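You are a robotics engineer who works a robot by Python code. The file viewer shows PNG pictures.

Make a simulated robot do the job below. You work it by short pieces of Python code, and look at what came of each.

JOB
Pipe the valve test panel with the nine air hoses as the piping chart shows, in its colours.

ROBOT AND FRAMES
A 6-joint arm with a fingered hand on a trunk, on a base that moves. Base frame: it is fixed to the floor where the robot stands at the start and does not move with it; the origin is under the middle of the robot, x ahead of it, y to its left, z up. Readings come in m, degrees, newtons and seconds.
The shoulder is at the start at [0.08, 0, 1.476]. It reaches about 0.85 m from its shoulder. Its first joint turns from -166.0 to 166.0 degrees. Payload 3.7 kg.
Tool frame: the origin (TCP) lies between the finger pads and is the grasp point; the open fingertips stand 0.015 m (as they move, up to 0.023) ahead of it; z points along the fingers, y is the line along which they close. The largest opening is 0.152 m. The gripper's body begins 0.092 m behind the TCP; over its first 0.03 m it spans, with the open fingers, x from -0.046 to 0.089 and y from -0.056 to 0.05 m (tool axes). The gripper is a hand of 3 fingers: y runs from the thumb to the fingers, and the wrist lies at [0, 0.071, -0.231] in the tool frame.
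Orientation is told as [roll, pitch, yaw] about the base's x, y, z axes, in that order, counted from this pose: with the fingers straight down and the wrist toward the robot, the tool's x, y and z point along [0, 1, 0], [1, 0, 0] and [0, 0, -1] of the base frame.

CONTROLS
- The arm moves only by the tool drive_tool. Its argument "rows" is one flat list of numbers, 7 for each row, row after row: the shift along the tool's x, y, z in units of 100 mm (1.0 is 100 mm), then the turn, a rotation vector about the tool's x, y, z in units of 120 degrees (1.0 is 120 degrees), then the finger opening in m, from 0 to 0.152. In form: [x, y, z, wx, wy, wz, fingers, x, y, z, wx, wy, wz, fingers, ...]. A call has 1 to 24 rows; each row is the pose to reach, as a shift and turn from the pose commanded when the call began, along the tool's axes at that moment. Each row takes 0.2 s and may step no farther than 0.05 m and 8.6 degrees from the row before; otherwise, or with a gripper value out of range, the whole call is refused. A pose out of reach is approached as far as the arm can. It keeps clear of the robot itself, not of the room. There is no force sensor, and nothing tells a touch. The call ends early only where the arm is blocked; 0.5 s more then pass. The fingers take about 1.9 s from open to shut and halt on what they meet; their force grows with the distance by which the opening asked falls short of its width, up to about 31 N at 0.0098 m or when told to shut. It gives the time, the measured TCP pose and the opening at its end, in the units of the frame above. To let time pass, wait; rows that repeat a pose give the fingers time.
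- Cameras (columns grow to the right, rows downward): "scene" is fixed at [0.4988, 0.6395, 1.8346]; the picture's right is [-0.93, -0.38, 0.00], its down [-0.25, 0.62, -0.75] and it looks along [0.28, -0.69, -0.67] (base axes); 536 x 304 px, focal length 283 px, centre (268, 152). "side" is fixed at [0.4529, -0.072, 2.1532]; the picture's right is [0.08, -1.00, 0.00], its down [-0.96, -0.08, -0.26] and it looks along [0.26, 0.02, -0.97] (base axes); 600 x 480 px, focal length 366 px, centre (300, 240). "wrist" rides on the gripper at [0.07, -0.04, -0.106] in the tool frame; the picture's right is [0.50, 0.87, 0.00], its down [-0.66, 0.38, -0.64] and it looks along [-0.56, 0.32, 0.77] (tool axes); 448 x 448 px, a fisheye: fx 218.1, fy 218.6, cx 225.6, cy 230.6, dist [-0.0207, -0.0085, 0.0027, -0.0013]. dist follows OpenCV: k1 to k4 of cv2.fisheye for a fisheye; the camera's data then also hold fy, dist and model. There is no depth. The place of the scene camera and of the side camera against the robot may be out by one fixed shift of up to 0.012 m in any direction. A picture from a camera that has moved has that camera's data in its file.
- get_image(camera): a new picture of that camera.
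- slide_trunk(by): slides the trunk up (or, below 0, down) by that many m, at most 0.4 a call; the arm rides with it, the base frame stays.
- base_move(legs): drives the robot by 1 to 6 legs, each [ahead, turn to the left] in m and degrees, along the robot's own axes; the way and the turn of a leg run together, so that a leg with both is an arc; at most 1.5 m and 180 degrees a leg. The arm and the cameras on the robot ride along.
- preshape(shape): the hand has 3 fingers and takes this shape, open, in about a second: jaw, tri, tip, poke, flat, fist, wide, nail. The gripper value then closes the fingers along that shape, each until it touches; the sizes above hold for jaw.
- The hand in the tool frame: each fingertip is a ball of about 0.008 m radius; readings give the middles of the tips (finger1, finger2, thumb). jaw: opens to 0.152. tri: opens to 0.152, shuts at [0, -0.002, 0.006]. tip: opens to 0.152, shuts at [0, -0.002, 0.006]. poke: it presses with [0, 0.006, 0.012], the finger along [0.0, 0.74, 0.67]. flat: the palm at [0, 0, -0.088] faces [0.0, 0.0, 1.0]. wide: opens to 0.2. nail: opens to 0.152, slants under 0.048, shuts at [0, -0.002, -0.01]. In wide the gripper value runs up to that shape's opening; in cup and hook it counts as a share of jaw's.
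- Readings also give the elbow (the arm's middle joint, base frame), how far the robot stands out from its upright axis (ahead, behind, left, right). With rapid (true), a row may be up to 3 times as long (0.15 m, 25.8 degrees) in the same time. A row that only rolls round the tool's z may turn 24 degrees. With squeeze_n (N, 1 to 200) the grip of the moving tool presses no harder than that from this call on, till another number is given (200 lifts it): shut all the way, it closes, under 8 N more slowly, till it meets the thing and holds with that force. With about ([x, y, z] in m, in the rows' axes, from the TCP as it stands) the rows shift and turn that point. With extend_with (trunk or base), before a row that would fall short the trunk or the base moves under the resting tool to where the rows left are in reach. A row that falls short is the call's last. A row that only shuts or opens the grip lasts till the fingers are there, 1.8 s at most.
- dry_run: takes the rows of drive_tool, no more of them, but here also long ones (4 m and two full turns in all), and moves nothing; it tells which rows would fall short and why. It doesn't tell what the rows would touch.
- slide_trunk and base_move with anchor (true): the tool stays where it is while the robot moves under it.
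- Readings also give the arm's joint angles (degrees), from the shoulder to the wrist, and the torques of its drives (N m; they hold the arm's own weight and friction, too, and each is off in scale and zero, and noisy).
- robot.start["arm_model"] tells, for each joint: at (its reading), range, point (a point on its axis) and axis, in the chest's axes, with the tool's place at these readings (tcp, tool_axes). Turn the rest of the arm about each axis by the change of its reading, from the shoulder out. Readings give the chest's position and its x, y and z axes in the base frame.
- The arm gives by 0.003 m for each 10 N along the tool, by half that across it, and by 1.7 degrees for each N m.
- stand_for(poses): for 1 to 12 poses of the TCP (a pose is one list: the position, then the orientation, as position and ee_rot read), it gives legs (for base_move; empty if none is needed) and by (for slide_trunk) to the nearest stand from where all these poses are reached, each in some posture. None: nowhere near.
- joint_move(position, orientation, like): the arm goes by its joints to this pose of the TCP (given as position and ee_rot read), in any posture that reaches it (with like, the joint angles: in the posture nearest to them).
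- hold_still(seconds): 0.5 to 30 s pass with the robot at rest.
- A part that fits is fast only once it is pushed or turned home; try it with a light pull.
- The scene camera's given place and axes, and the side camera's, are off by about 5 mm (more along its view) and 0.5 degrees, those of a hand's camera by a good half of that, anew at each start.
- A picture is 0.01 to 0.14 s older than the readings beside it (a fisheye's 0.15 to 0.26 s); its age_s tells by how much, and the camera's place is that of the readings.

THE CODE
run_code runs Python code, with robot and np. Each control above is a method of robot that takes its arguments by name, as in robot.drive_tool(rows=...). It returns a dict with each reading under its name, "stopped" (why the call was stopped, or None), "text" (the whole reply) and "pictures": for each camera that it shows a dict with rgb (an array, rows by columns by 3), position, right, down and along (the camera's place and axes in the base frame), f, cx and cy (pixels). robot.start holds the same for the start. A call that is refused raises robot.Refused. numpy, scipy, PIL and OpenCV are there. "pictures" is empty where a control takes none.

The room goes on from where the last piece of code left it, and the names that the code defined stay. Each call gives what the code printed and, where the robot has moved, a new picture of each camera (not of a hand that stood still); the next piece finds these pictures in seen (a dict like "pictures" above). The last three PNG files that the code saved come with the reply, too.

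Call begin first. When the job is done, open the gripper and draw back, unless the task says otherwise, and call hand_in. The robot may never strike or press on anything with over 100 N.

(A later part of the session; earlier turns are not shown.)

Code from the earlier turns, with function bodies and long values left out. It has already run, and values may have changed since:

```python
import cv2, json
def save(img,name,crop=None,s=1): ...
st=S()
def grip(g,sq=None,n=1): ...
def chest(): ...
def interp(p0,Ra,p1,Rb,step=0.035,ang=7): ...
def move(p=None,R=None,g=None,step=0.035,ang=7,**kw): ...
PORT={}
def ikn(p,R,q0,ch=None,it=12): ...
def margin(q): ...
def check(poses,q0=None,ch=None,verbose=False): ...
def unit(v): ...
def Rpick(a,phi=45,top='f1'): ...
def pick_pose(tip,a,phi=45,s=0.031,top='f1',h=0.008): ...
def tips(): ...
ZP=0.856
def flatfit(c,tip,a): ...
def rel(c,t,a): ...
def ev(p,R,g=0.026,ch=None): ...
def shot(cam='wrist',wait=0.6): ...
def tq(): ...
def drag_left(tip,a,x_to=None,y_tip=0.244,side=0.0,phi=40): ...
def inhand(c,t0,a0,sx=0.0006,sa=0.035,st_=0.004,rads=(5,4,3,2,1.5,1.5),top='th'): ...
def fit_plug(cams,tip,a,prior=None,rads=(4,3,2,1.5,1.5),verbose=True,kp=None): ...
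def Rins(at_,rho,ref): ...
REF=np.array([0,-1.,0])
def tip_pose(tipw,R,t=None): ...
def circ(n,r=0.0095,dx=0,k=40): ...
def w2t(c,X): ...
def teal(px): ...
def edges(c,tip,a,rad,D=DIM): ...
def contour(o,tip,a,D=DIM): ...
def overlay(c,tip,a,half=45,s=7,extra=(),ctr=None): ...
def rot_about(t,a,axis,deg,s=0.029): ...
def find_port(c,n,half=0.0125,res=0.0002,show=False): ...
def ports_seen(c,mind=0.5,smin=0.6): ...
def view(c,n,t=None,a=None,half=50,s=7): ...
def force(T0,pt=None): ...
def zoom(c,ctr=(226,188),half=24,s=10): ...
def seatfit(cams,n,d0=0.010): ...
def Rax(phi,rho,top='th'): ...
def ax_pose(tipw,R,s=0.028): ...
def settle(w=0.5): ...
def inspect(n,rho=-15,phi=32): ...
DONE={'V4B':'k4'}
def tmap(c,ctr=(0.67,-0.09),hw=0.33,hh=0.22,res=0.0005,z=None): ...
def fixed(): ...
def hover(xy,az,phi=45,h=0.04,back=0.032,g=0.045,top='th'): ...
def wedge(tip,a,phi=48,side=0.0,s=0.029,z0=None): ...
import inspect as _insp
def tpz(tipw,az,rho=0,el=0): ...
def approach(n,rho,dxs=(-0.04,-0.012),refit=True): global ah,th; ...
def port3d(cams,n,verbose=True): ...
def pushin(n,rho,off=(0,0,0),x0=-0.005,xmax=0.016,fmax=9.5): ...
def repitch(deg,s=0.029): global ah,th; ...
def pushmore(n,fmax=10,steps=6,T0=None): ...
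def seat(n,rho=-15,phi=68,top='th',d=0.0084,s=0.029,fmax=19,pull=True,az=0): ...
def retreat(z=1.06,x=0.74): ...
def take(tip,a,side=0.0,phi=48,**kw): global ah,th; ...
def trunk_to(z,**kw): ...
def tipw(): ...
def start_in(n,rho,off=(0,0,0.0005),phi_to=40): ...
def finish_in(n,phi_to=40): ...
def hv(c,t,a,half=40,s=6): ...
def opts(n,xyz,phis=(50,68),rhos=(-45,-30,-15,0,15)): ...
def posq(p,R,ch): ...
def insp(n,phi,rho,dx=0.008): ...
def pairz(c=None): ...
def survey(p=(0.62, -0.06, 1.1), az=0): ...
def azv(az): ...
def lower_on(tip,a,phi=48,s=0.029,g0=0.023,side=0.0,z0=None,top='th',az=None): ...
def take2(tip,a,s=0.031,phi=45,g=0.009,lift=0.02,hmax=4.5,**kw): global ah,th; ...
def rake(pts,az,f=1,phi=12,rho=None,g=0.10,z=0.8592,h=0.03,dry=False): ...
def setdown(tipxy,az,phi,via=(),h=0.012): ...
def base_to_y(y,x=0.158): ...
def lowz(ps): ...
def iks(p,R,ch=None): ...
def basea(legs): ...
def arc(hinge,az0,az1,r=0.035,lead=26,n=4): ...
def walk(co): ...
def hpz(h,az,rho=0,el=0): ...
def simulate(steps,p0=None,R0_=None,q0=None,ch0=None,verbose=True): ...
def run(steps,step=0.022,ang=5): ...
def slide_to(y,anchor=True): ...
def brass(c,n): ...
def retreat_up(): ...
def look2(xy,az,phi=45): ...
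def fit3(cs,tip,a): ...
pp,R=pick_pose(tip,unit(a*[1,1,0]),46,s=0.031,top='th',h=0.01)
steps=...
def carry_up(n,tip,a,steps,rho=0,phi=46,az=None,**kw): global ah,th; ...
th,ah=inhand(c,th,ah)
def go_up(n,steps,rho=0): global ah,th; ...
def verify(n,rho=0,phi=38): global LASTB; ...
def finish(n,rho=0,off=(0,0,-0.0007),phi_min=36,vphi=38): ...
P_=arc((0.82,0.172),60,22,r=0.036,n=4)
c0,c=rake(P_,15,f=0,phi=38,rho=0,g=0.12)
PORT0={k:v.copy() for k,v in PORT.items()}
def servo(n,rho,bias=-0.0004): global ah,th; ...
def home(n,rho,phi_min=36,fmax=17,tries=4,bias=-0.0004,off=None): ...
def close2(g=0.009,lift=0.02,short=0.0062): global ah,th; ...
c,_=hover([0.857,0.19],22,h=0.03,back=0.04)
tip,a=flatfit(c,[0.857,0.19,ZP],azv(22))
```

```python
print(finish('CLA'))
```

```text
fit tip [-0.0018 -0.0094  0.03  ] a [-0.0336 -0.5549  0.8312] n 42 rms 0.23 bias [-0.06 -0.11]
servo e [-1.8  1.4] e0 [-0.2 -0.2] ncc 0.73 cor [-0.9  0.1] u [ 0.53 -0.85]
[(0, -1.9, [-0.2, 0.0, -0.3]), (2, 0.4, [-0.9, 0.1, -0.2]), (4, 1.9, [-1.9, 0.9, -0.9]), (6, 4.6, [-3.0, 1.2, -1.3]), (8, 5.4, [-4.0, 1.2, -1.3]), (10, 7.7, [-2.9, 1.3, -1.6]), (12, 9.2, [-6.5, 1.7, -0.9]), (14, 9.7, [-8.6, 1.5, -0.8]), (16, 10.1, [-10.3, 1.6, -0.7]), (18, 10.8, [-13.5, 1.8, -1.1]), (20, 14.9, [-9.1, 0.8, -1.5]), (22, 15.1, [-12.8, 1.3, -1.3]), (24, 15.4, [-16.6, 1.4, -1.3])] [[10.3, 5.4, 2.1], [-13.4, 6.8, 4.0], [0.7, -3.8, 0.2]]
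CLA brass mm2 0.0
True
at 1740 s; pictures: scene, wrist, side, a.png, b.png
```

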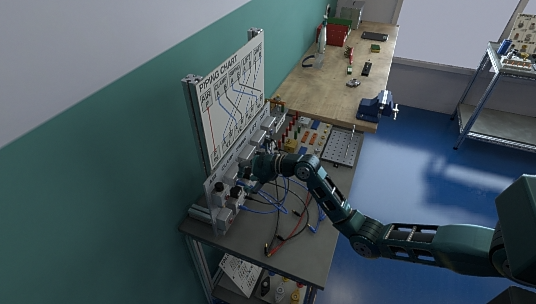

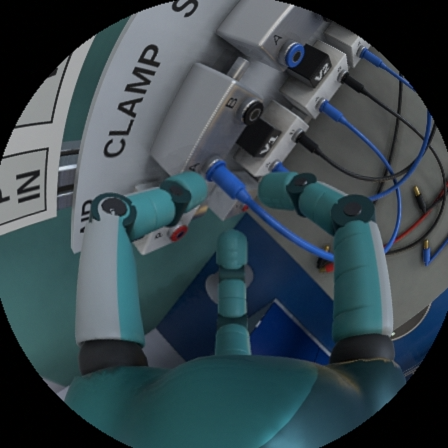

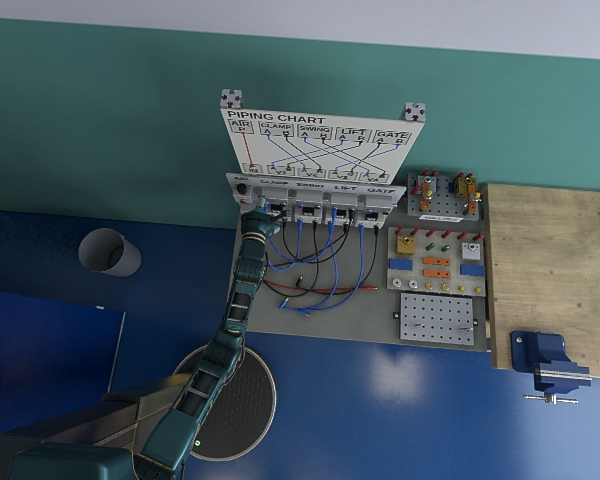

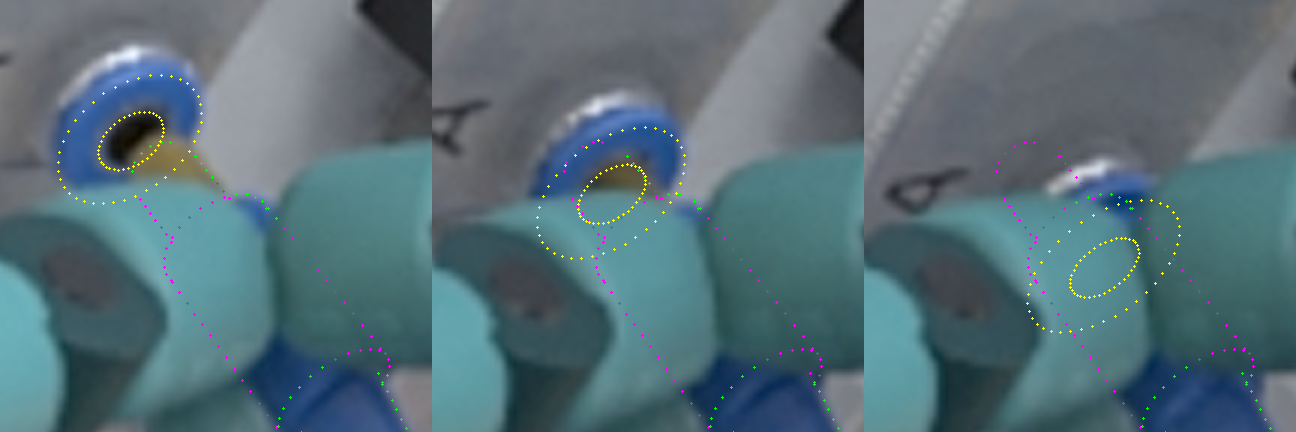

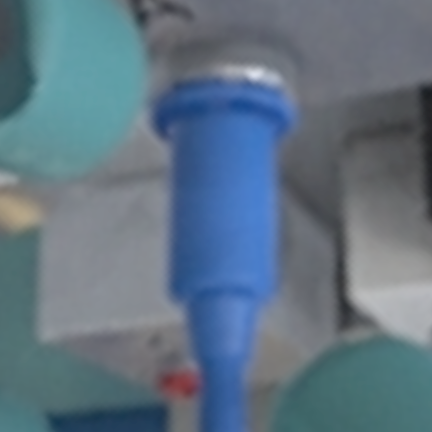

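```python
DONE['CLA']='b1'
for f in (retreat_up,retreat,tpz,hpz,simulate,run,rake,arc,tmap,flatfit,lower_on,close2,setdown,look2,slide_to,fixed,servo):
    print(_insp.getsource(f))
```

```text
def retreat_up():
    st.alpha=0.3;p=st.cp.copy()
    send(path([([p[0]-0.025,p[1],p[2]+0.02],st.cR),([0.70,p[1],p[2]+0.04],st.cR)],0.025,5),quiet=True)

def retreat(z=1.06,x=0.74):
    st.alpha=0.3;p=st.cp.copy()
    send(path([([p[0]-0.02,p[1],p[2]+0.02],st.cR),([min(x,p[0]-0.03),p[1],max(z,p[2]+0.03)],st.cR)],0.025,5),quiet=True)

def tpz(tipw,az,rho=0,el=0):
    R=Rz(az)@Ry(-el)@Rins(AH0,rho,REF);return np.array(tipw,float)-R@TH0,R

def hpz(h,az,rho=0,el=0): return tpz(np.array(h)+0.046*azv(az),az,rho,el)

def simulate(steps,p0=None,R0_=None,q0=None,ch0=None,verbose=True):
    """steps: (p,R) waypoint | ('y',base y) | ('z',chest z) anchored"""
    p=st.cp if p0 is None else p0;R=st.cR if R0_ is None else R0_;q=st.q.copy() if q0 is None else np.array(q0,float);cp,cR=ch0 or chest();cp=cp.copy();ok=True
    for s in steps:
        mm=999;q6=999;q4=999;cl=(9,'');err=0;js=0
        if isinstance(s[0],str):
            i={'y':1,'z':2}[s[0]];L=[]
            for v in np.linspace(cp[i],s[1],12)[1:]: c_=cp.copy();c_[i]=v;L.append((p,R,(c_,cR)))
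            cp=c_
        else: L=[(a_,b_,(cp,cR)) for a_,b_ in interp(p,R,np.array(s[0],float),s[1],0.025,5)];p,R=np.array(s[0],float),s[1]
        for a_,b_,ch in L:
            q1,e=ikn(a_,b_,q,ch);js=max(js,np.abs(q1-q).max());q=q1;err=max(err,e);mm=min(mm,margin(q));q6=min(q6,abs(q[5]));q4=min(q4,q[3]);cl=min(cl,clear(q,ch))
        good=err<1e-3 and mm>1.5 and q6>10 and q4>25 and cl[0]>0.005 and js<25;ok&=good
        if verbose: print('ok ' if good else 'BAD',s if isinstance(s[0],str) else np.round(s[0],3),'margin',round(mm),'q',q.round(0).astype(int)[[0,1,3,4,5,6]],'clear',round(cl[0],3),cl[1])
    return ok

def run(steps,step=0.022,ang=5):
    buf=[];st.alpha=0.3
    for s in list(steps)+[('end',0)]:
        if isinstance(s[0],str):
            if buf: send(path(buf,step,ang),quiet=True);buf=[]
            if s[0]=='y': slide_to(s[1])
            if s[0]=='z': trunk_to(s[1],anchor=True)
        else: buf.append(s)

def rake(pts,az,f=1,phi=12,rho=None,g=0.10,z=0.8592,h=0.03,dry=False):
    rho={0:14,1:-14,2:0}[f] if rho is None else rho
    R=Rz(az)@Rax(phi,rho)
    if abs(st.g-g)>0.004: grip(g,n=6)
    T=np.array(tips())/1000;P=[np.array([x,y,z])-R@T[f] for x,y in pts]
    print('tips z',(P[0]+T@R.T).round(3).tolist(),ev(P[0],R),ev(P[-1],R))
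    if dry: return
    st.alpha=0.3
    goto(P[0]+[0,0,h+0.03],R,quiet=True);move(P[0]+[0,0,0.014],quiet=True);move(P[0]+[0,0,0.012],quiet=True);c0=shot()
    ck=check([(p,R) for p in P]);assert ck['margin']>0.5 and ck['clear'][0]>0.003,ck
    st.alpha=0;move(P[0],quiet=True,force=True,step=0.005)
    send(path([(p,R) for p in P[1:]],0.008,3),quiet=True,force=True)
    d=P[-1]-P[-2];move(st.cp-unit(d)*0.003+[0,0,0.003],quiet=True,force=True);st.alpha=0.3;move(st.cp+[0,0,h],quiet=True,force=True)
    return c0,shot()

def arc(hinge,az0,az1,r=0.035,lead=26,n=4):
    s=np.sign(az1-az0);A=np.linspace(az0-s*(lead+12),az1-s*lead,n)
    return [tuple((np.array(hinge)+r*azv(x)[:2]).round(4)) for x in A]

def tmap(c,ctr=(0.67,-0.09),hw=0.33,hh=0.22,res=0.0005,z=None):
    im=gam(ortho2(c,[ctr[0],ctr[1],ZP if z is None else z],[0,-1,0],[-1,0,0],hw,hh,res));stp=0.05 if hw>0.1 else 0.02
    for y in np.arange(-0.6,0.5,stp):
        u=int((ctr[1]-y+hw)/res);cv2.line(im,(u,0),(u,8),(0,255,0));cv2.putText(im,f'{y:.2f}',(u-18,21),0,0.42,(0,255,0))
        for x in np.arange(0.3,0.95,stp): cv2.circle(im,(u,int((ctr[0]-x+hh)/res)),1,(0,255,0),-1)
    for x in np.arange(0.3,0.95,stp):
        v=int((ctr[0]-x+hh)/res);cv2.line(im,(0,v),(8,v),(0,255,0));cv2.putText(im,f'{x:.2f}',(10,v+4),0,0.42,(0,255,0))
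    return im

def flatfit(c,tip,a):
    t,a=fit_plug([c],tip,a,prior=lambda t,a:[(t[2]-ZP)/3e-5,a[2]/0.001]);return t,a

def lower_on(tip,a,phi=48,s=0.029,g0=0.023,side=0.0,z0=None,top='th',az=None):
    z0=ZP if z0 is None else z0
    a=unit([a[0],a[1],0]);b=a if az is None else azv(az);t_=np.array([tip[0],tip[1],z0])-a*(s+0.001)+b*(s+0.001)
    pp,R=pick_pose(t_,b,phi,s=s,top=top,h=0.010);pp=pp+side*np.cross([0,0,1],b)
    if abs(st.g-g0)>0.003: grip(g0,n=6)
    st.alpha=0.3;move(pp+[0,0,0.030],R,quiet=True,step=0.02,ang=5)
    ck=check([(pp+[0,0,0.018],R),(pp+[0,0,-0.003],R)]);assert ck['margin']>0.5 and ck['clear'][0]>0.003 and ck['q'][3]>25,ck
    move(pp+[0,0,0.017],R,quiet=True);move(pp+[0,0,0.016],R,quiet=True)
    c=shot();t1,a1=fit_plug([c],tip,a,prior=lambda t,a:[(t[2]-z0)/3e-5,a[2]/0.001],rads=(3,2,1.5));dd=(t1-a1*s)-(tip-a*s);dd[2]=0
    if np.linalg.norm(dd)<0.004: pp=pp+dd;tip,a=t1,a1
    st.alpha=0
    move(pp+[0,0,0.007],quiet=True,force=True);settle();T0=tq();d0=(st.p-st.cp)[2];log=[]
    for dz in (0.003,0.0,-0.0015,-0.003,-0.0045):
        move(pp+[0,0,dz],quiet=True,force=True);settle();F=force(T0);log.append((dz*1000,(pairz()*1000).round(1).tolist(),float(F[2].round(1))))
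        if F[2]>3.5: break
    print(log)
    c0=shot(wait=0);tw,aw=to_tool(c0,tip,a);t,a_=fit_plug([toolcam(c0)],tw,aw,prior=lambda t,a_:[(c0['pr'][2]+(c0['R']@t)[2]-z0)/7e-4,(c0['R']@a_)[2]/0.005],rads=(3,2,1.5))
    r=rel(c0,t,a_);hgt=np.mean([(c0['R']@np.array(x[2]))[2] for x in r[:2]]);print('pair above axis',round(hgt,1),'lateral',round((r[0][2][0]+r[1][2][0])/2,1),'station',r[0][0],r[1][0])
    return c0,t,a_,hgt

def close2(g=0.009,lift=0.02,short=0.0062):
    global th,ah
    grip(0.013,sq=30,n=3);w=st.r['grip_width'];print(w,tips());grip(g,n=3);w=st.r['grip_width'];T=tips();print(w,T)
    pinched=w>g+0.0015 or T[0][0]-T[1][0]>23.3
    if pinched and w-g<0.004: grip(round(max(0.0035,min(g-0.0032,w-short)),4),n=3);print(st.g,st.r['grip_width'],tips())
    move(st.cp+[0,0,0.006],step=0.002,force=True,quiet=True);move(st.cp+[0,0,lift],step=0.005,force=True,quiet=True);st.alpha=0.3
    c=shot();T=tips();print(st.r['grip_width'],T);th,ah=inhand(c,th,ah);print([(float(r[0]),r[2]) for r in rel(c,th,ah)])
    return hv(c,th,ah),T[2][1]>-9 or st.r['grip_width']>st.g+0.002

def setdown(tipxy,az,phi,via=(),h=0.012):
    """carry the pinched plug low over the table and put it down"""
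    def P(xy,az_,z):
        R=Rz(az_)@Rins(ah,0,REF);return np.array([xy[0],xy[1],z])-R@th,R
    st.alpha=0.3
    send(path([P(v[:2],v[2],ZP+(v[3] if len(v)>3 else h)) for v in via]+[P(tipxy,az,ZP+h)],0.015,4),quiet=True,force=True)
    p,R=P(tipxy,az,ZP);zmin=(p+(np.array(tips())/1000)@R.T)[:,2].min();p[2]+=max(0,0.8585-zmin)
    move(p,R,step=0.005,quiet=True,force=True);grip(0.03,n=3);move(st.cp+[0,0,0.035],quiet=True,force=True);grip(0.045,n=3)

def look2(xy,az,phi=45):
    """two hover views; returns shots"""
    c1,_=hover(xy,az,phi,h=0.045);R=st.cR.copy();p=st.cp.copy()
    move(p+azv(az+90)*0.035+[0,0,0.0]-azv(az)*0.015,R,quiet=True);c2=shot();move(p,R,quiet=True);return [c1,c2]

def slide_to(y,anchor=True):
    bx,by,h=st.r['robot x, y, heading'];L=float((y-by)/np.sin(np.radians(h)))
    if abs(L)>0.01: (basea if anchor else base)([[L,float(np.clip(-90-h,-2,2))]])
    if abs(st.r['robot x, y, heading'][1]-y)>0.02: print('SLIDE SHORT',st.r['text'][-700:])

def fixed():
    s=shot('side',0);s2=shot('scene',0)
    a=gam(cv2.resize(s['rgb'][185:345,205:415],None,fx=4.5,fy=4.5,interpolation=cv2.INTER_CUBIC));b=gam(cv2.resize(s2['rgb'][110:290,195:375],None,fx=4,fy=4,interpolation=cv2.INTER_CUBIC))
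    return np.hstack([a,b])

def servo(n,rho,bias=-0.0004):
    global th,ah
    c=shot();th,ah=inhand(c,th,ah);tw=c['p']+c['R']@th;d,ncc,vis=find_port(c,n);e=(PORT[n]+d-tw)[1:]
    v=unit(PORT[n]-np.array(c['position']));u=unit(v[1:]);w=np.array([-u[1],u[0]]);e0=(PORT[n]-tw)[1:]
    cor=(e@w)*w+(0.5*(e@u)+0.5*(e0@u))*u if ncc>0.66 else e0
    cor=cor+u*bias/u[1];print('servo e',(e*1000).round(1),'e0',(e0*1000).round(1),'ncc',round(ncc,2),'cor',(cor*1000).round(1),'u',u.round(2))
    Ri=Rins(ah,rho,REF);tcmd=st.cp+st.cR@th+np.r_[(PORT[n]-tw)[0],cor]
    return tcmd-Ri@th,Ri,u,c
at 1740 s; pictures: none, as the robot has not moved
```

```python
retreat_up()
R=Rpick(azv(20),30,'th');p=np.array([0.60,0.04,1.06]);print(simulate([(p,R)]))
run([(p,R)]);c=shot();save(tmap(c,(0.66,0.0),0.25,0.2),'a.png');save(fixed(),'b.png')
```

```text
ok  [0.6  0.04 1.06] margin 7 q [-51  23 117  54 -87 146] clear 0.194 table
True
at 1744 s; pictures: scene, wrist, side, a.png, b.png
```

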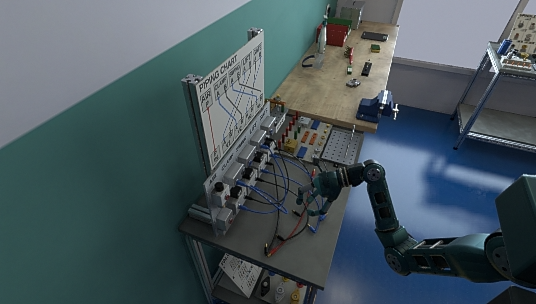

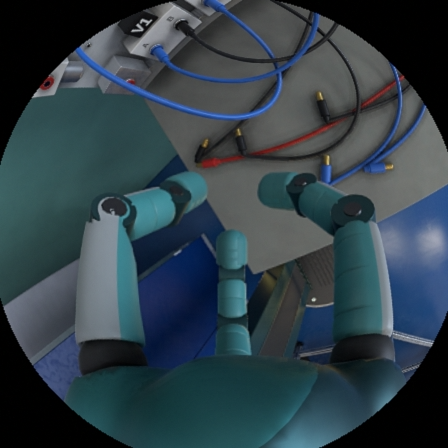

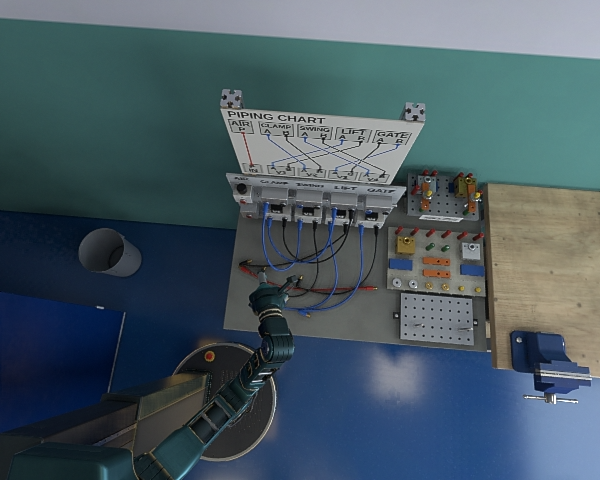

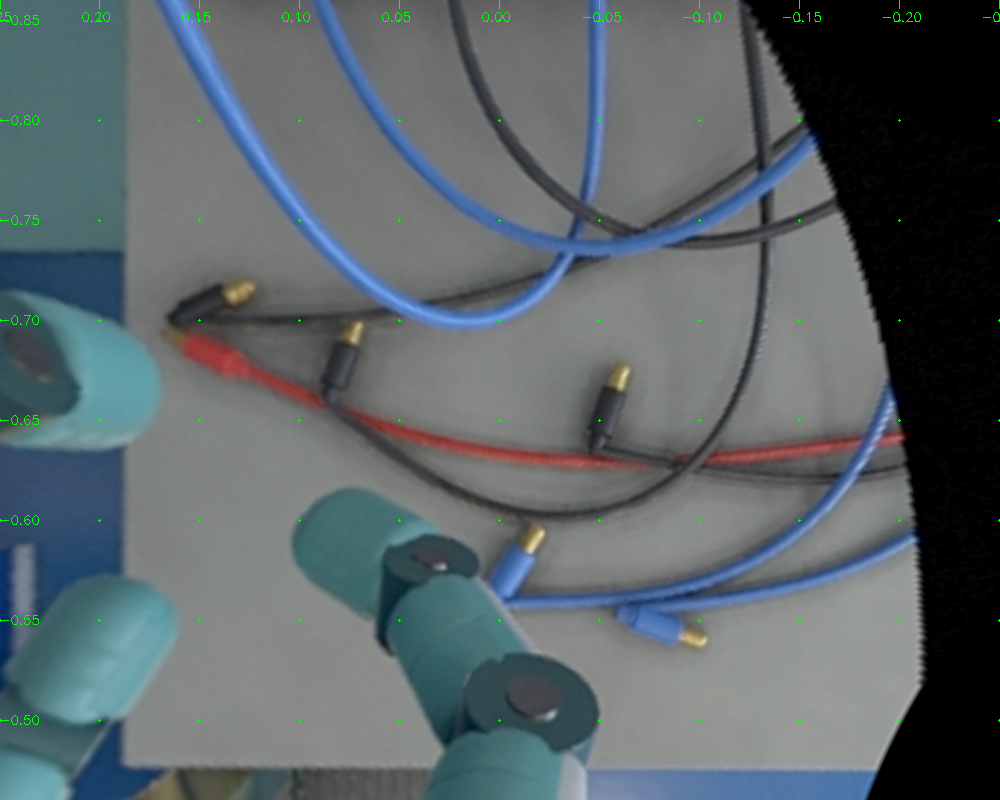

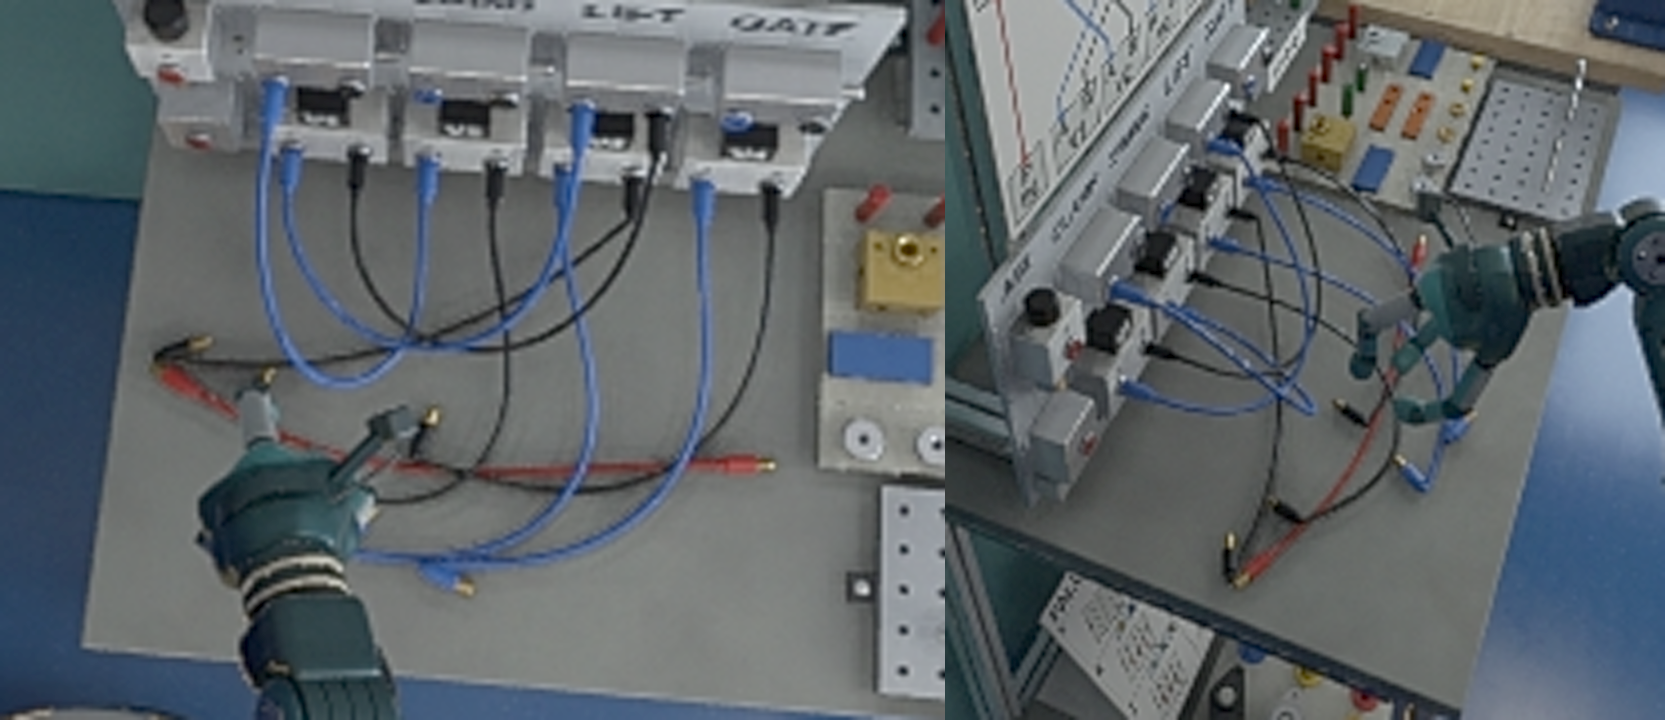

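```python
t,a=flatfit(c,np.array([0.597,-0.02,ZP]),azv(-30));hg=t-0.046*a;print(t,a,hg,np.degrees(np.arctan2(a[1],a[0])))
A=arc(hg[:2],-30,105,r=0.035,n=7);print(A)
for az in (20,45):
  for f in (0,1): print(az,f);rake(A,az,f=f,dry=True)
```

```text
fit tip [ 0.5962 -0.0208  0.856 ] a [ 0.8255 -0.5643 -0.    ] n 99 rms 0.32 bias [0.4  0.26]
[ 0.5962 -0.0208  0.856 ] [ 0.8255 -0.5643 -0.    ] [0.5582 0.0052 0.856 ] -34.355973501336656
[(np.float64(0.5713), np.float64(-0.0273)), (np.float64(0.5836), np.float64(-0.0189)), (np.float64(0.5913), np.float64(-0.0062)), (np.float64(0.5931), np.float64(0.0085)), (np.float64(0.5885), np.float64(0.0227)), (np.float64(0.5785), np.float64(0.0337)), (np.float64(0.5649), np.float64(0.0395))]
20 0
tips z [[0.571, -0.027, 0.859], [0.538, 0.065, 0.883], [0.637, 0.044, 0.889]] [([-51, 23, 0, 83, 49, -84, 133], 0.087, 'table')] [([-58, 16, 0, 95, 46, -82, 140], 0.087, 'table')]
20 1
tips z [[0.605, -0.119, 0.884], [0.571, -0.027, 0.859], [0.667, -0.039, 0.89]] [([-52, 22, 0, 85, 39, -70, 114], 0.087, 'table')] [([-59, 15, 0, 97, 34, -69, 122], 0.087, 'table')]
45 0
tips z [[0.571, -0.027, 0.859], [0.502, 0.042, 0.883], [0.601, 0.065, 0.889]] [([-50, 30, 0, 71, 54, -101, 113], 0.087, 'table')] [([-56, 22, 0, 85, 54, -100, 122], 0.087, 'table')]
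45 1
tips z [[0.64, -0.096, 0.884], [0.571, -0.027, 0.859], [0.663, 0.002, 0.89]] [([-50, 28, 0, 74, 51, -86, 92], 0.087, 'table')] [([-56, 20, 0, 88, 48, -84, 100], 0.087, 'table')]
at 1746 s; pictures: scene, wrist, side
```

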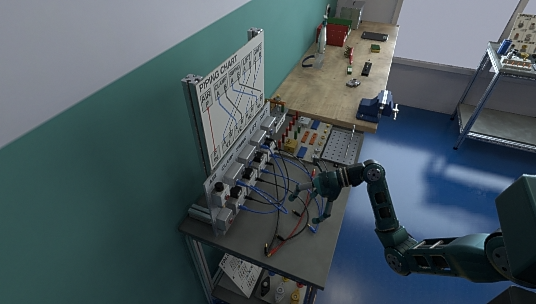

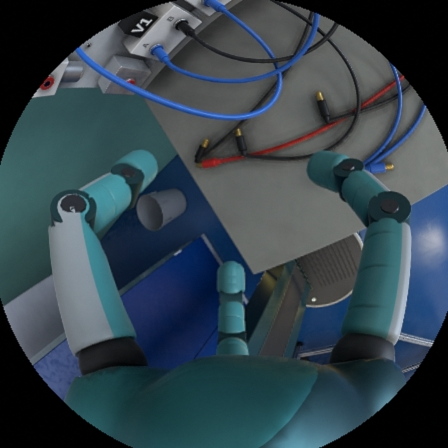

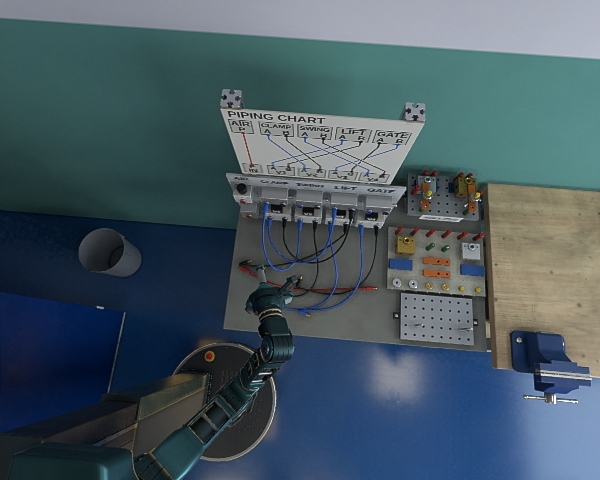

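```python
c0,c1=rake(A,45,f=0)
save(np.hstack([tmap(c0,(0.58,0.0),0.1,0.1,0.0004),tmap(c1,(0.58,0.0),0.1,0.1,0.0004)]),'a.png')
```

```text
tips z [[0.571, -0.027, 0.859], [0.502, 0.042, 0.883], [0.601, 0.065, 0.889]] [([-50, 30, 0, 71, 54, -101, 113], 0.087, 'table')] [([-56, 22, 0, 85, 54, -100, 122], 0.087, 'table')]
at 1756 s; pictures: scene, wrist, side, a.png
```

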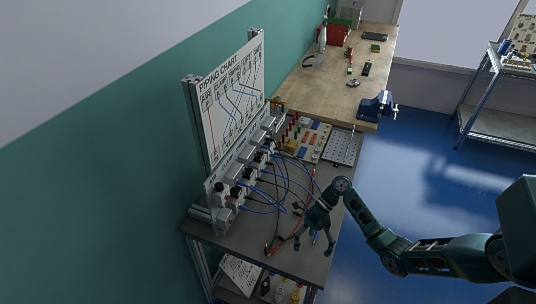

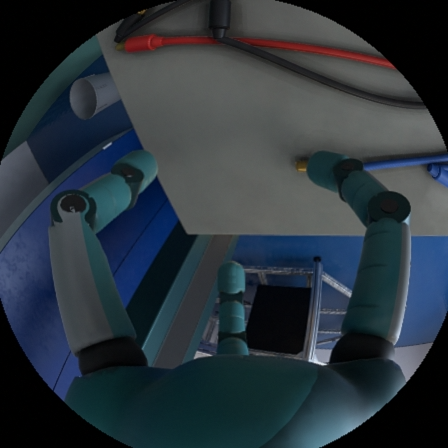

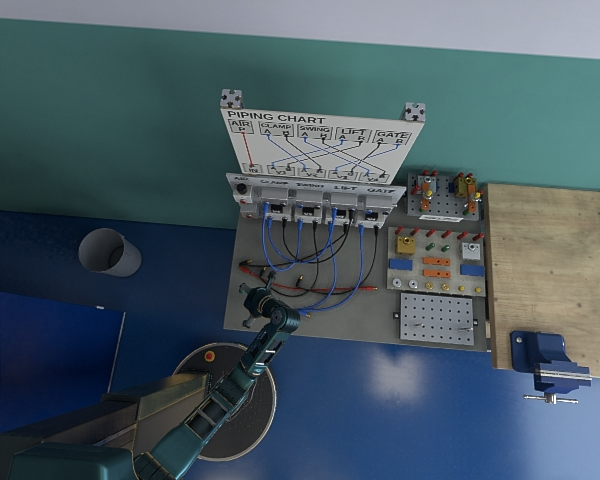

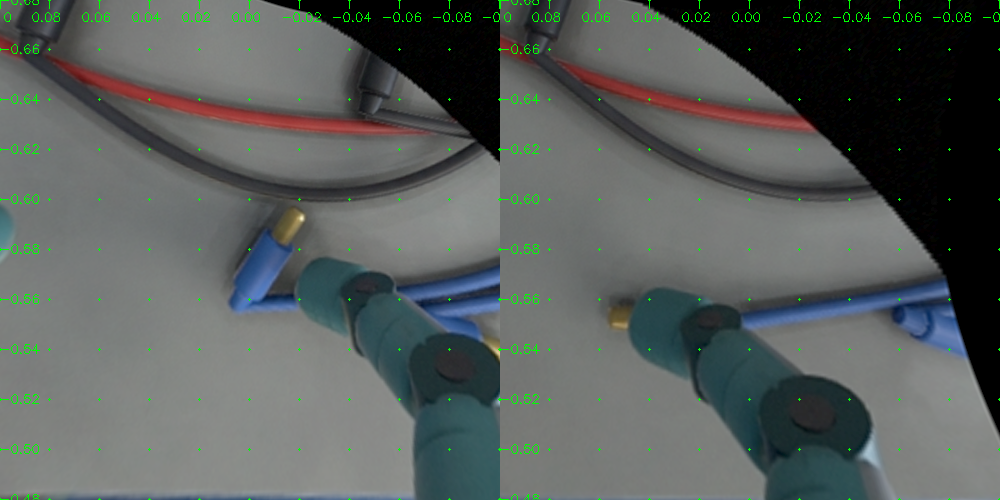

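```python
move(st.cp+[0,0,0.03],quiet=True)
slide_to(0.15)
c,a=hover((0.553,0.056),82,phi=44)
t,a=flatfit(c,np.array([0.553,0.056,ZP]),azv(88));print(t,np.degrees(np.arctan2(a[1],a[0])))
save(np.hstack([tmap(c,(0.56,0.02),0.1,0.1,0.0004),cv2.resize(overlay(c,t,a,half=50,s=5),(500,500))]),'a.png')
steps=[hpz([0.555,0.0,0.95],75),hpz([0.56,-0.08,1.06],50),('y',-0.08),hpz([0.62,-0.22,1.11],25),hpz([0.70,-0.30,1.10],10),hpz([0.75,-0.303,1.09],0)]
pp,R=pick_pose(t,azv(82),45,s=0.031,top='th',h=0.01)
simulate([(pp+[0,0,0.03],R),(pp,R)]+steps+[hpz(PORT['GAB']+[-0.033,0,0],0,0)])
```

```text
base [0.1537, 0.152, -90.2] drift mm [-0.3 -1.1 -0.9] deg [-0.   0.1 -0.1] dt 3.4 q [-74.6  16.9   0.  107.8  50.  -97.3 146. ]
Traceback (most recent call last):
  File "code191", line 3, in <module>
    c,a=hover((0.553,0.056),82,phi=44)
        ~~~~~^^^^^^^^^^^^^^^^^^^^^^^^^
  File "code85", line 6, in hover
    if np.linalg.norm(st.cp-p)>0.08: goto(p+[0,0,0.07],R,quiet=True)
                                     ~~~~^^^^^^^^^^^^^^^^^^^^^^^^^^^
  File "code63", line 18, in goto
    def goto(p,R,qsel=None,step=0.03,ang=6,**kw): return send(plan(p,R,qsel,step,ang),**kw)
                                                              ~~~~^^^^^^^^^^^^^^^^^^^
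  File "code63", line 17, in plan
    raise RuntimeError('no path '+str(sol)+str(why[:3]))
RuntimeError: no path [][]
at 1762 s; pictures: scene, wrist, side
```

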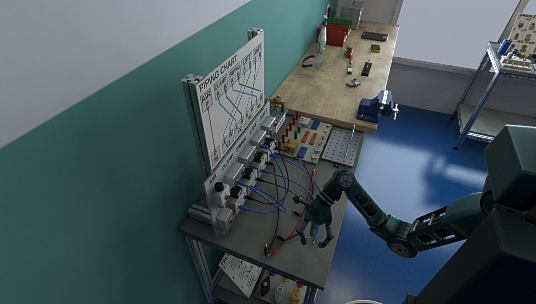

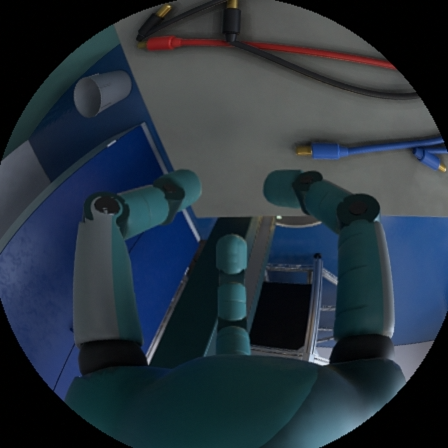

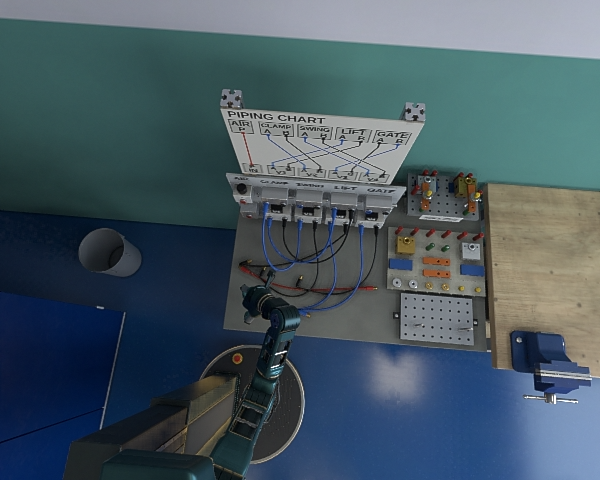

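```python
c=shot();t,a=flatfit(c,np.array([0.553,0.056,ZP]),azv(88));print(t,np.degrees(np.arctan2(a[1],a[0])))
def scan(t,azs,ys,zs=(None,),phi=45):
    cp,cR=chest()
    for z in zs:
      for az in azs:
        pp,R=pick_pose(t,azv(az),phi,s=0.031,top='th',h=0.01);row=[]
        for y in ys:
            c_=cp.copy();c_[1]=y
            if z: c_[2]=z
            q=st.q.copy();p0,R0_=st.cp,st.cR;err=0
            for a_,b_ in interp(p0,R0_,pp,R,0.03,8): q,e=ikn(a_,b_,q,(c_,cR))
            q2,e2=ikn(pp+[0,0,0.04],R,q,(c_,cR))
            row.append((y,round(min(margin(q),margin(q2))) if max(e,e2)<1e-3 else None))
        print(z,az,row)
print(chest()[0])
scan(t,(70,78,86),(0.1,0.05,0,-0.05,-0.1,-0.15))
```

```text
fit tip [0.553  0.0557 0.856 ] a [ 0.0621  0.9981 -0.    ] n 104 rms 0.2 bias [0.05 0.11]
[0.553  0.0557 0.856 ] 86.44000839719435
[0.154  0.149  1.3462]
None 70 [(0.1, 13), (0.05, 20), (0, 28), (-0.05, 36), (-0.1, 45), (-0.15, 50)]
None 78 [(0.1, 7), (0.05, 13), (0, 20), (-0.05, 28), (-0.1, 36), (-0.15, 44)]
None 86 [(0.1, 1), (0.05, 7), (0, 13), (-0.05, 20), (-0.1, 27), (-0.15, 35)]
at 1762 s; pictures: scene, wrist, side
```

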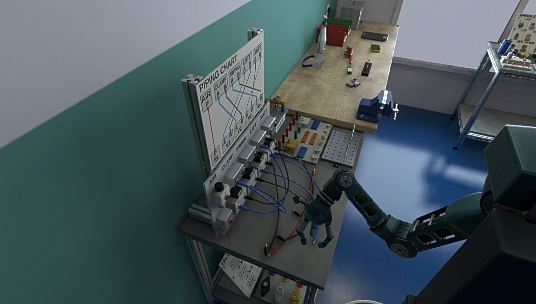

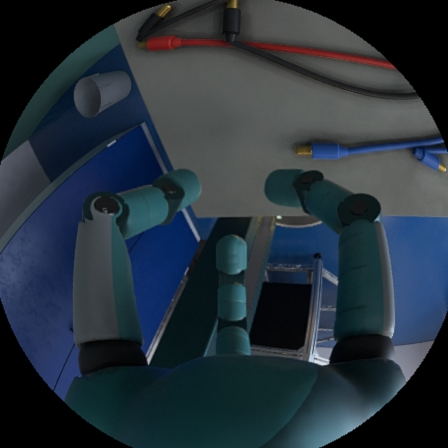

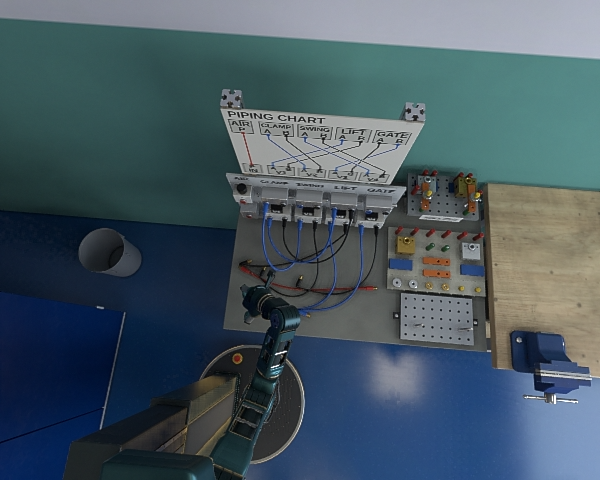

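```python
slide_to(0.06)
R=Rpick(azv(75),44,'th');p=np.array([0.548,0.02,0.93]);print(simulate([(p,R),('y',-0.08)]))
run([(p,R),('y',-0.08)])
c,_=hover((0.553,0.056),86,phi=44)
t,a=flatfit(c,t,a);print(t,np.degrees(np.arctan2(a[1],a[0])))
save(np.hstack([tmap(c,(0.56,0.02),0.1,0.1,0.0004),cv2.resize(overlay(c,t,a,half=50,s=5),(500,500))]),'a.png')
steps=[hpz([0.555,0.0,0.95],80),hpz([0.56,-0.08,1.06],60),hpz([0.62,-0.22,1.11],30),hpz([0.70,-0.30,1.10],10),hpz([0.75,-0.303,1.09],0)]
pp,R=pick_pose(t,a,45,s=0.031,top='th',h=0.01)
simulate([(pp+[0,0,0.03],R),(pp,R)]+steps+[hpz(PORT['GAB']+[-0.033,0,0],0,0)])
```

```text
base [0.153, 0.0564, -89.9] drift mm [-0.5 -0.7  1.2] deg [ 0.1 -0.1  0.1] dt 2.4 q [-88.9  14.9   0.  110.9  42.3 -89.6 154.8]
ok  [0.548 0.02  0.93 ] margin 14 q [ -65   13   90   86 -101  102] clear 0.108 table
ok  ('y', -0.08) margin 15 q [-86   7  98  81 -81 106] clear 0.108 table
True
base [0.151, -0.0819, -90.2] drift mm [ 0.9  0.6 -0.7] deg [-0.1  0.1  0.2] dt 3.5 q [-86.2   7.7   0.   97.4  81.2 -81.1 106.3]
q [-86.1  14.5   0.   80.6  84.2 -90.7  94.9]
fit tip [0.5542 0.0565 0.856 ] a [ 0.059   0.9983 -0.    ] n 86 rms 0.26 bias [-0.02  0.17]
[0.5542 0.0565 0.856 ] 86.61536972701569
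ok  [0.553 0.027 0.9  ] margin 24 q [-86  15  80  85 -91  95] clear 0.076 table
ok  [0.553 0.027 0.87 ] margin 24 q [-86  16  72  85 -90  88] clear 0.046 table
ok  [0.558 0.016 0.969] margin 25 q [-84  12  95  88 -87 108] clear 0.069 table
ok  [ 0.568 -0.066  1.079] margin 25 q [-72  12 122  80 -82 135] clear 0.152 table
ok  [ 0.634 -0.212  1.129] margin 23 q [-61  20 124  64 -74 148] clear 0.189 table
ok  [ 0.716 -0.297  1.119] margin 22 q [-63  26 110  46 -57 150] clear 0.168 pin
ok  [ 0.766 -0.303  1.109] margin 13 q [-70  29 102  29 -46 159] clear 0.137 up
ok  [ 0.829 -0.303  1.104] margin 14 q [-73  37  84  30 -37 155] clear 0.077 up
at 1772 s; pictures: scene, wrist, side, a.png
```

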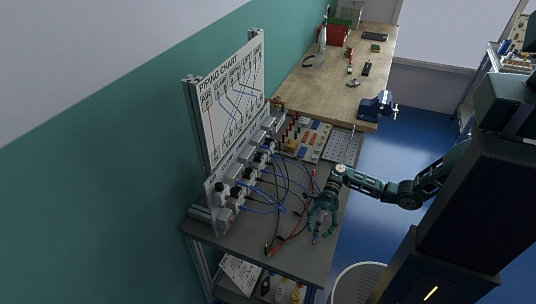

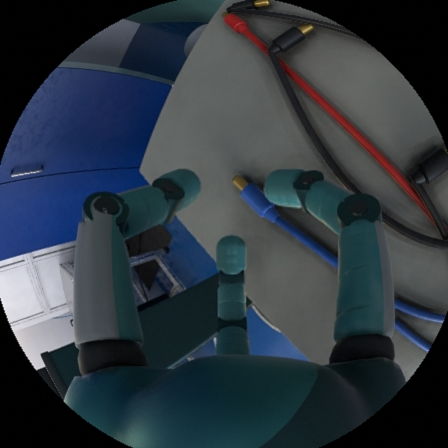

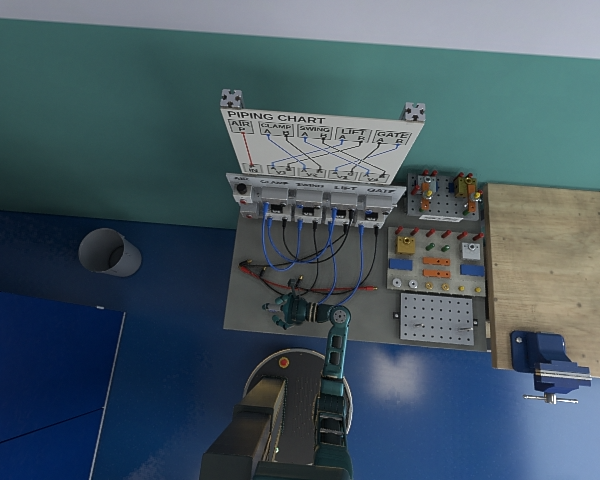

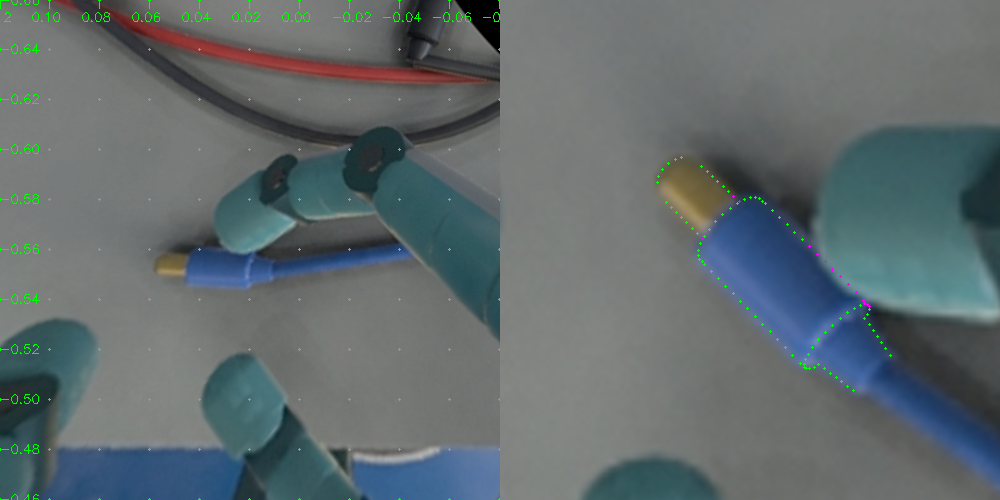

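```python
print(carry_up('GAB',t,a,steps,phi=45))
```

```text
ok  [0.553 0.027 0.9  ] margin 24 q [-86  15  80  85 -91  95] clear 0.076 table
ok  [0.553 0.027 0.87 ] margin 24 q [-86  16  72  85 -90  88] clear 0.046 table
ok  [0.558 0.016 0.969] margin 25 q [-84  12  95  88 -87 108] clear 0.069 table
ok  [ 0.568 -0.066  1.079] margin 25 q [-72  12 122  80 -82 135] clear 0.152 table
ok  [ 0.634 -0.212  1.129] margin 23 q [-61  20 124  64 -74 148] clear 0.189 table
ok  [ 0.716 -0.297  1.119] margin 22 q [-63  26 110  46 -57 150] clear 0.168 pin
ok  [ 0.766 -0.303  1.109] margin 13 q [-70  29 102  29 -46 159] clear 0.137 up
ok  [ 0.829 -0.303  1.104] margin 14 q [-73  37  84  30 -37 155] clear 0.077 up
fit tip [0.5536 0.0569 0.856 ] a [ 0.0517  0.9987 -0.    ] n 69 rms 0.25 bias [0.04 0.22]
[(3.0, [862.9, 861.7], -0.1), (0.0, [859.1, 858.0], 0.9), (-1.5, [858.9, 859.4], 4.3)]
fit tip [-0.0008 -0.0113  0.0304] a [-0.0041 -0.7051  0.7091] n 84 rms 0.28 bias [0.01 0.24]
pair above axis 3.0 lateral 1.0 station 32.6 31.5
0.0142 [[12.7, 8.2, 6.0], [-13.3, 6.9, 5.6], [-0.5, -13.1, 5.0]]
0.0122 [[12.3, 7.3, 4.7], [-11.1, 6.7, 5.4], [-0.5, -5.0, 0.1]]
0.0058 0.0113 [[10.6, 6.6, 4.6], [-11.1, 6.7, 5.4], [-0.5, -1.9, 0.2]]
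0.0109 [[11.0, 6.5, 5.6], [-10.8, 7.1, 5.8], [-0.6, -2.2, 1.4]]
fit tip [-0.0012 -0.0105  0.0329] a [-0.0314 -0.6371  0.7701] n 47 rms 0.25 bias [-0.27  0.03]
[(32.2, [11.2, -3.5, -2.4]), (31.8, [-10.6, -2.6, -2.6]), (29.6, [-0.3, -10.5, -8.7])]
held True
0.0105 [[11.3, 5.9, 5.7], [-10.0, 6.3, 4.5], [0.0, 0.0, -1.0]]
fit tip [ 0.0006 -0.0117  0.0325] a [ 0.011  -0.7236  0.6902] n 43 rms 0.25 bias [-0.09 -0.04]
fit tip [ 0.0005 -0.0115  0.0327] a [ 0.0061 -0.7205  0.6935] n 41 rms 0.24 bias [ 0.11 -0.02]
-0.03 tip-port [-29.    0.4   0.8] axis [ 1.     0.005 -0.005] port (array([ 0.    , -0.    , -0.0008]), 0.7889162302017212, 0.9525393843650818)
fit tip [ 0.0012 -0.0117  0.0325] a [ 0.0235 -0.7252  0.6881] n 42 rms 0.24 bias [ 0.43 -0.01]
-0.012 tip-port [-12.   -0.3   1.2] axis [ 1.    -0.015  0.006] port (array([ 0.    , -0.0004, -0.0004]), 0.8007766008377075, 0.9571967124938965)
q [-72.   36.5   0.   89.7  26.5 -46.  159. ] [[11.3, 5.9, 5.7], [-10.0, 6.3, 4.5], [0.0, 0.0, -1.0]]
[(np.float64(31.0), np.float64(13.1), [10.8, -4.9, -5.5]), (np.float64(32.6), np.float64(13.1), [-10.4, -5.6, -5.6]), (np.float64(31.6), np.float64(16.3), [-0.5, -11.2, -11.8])]
True
at 1799 s; pictures: scene, wrist, side, a.png, b.png
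```

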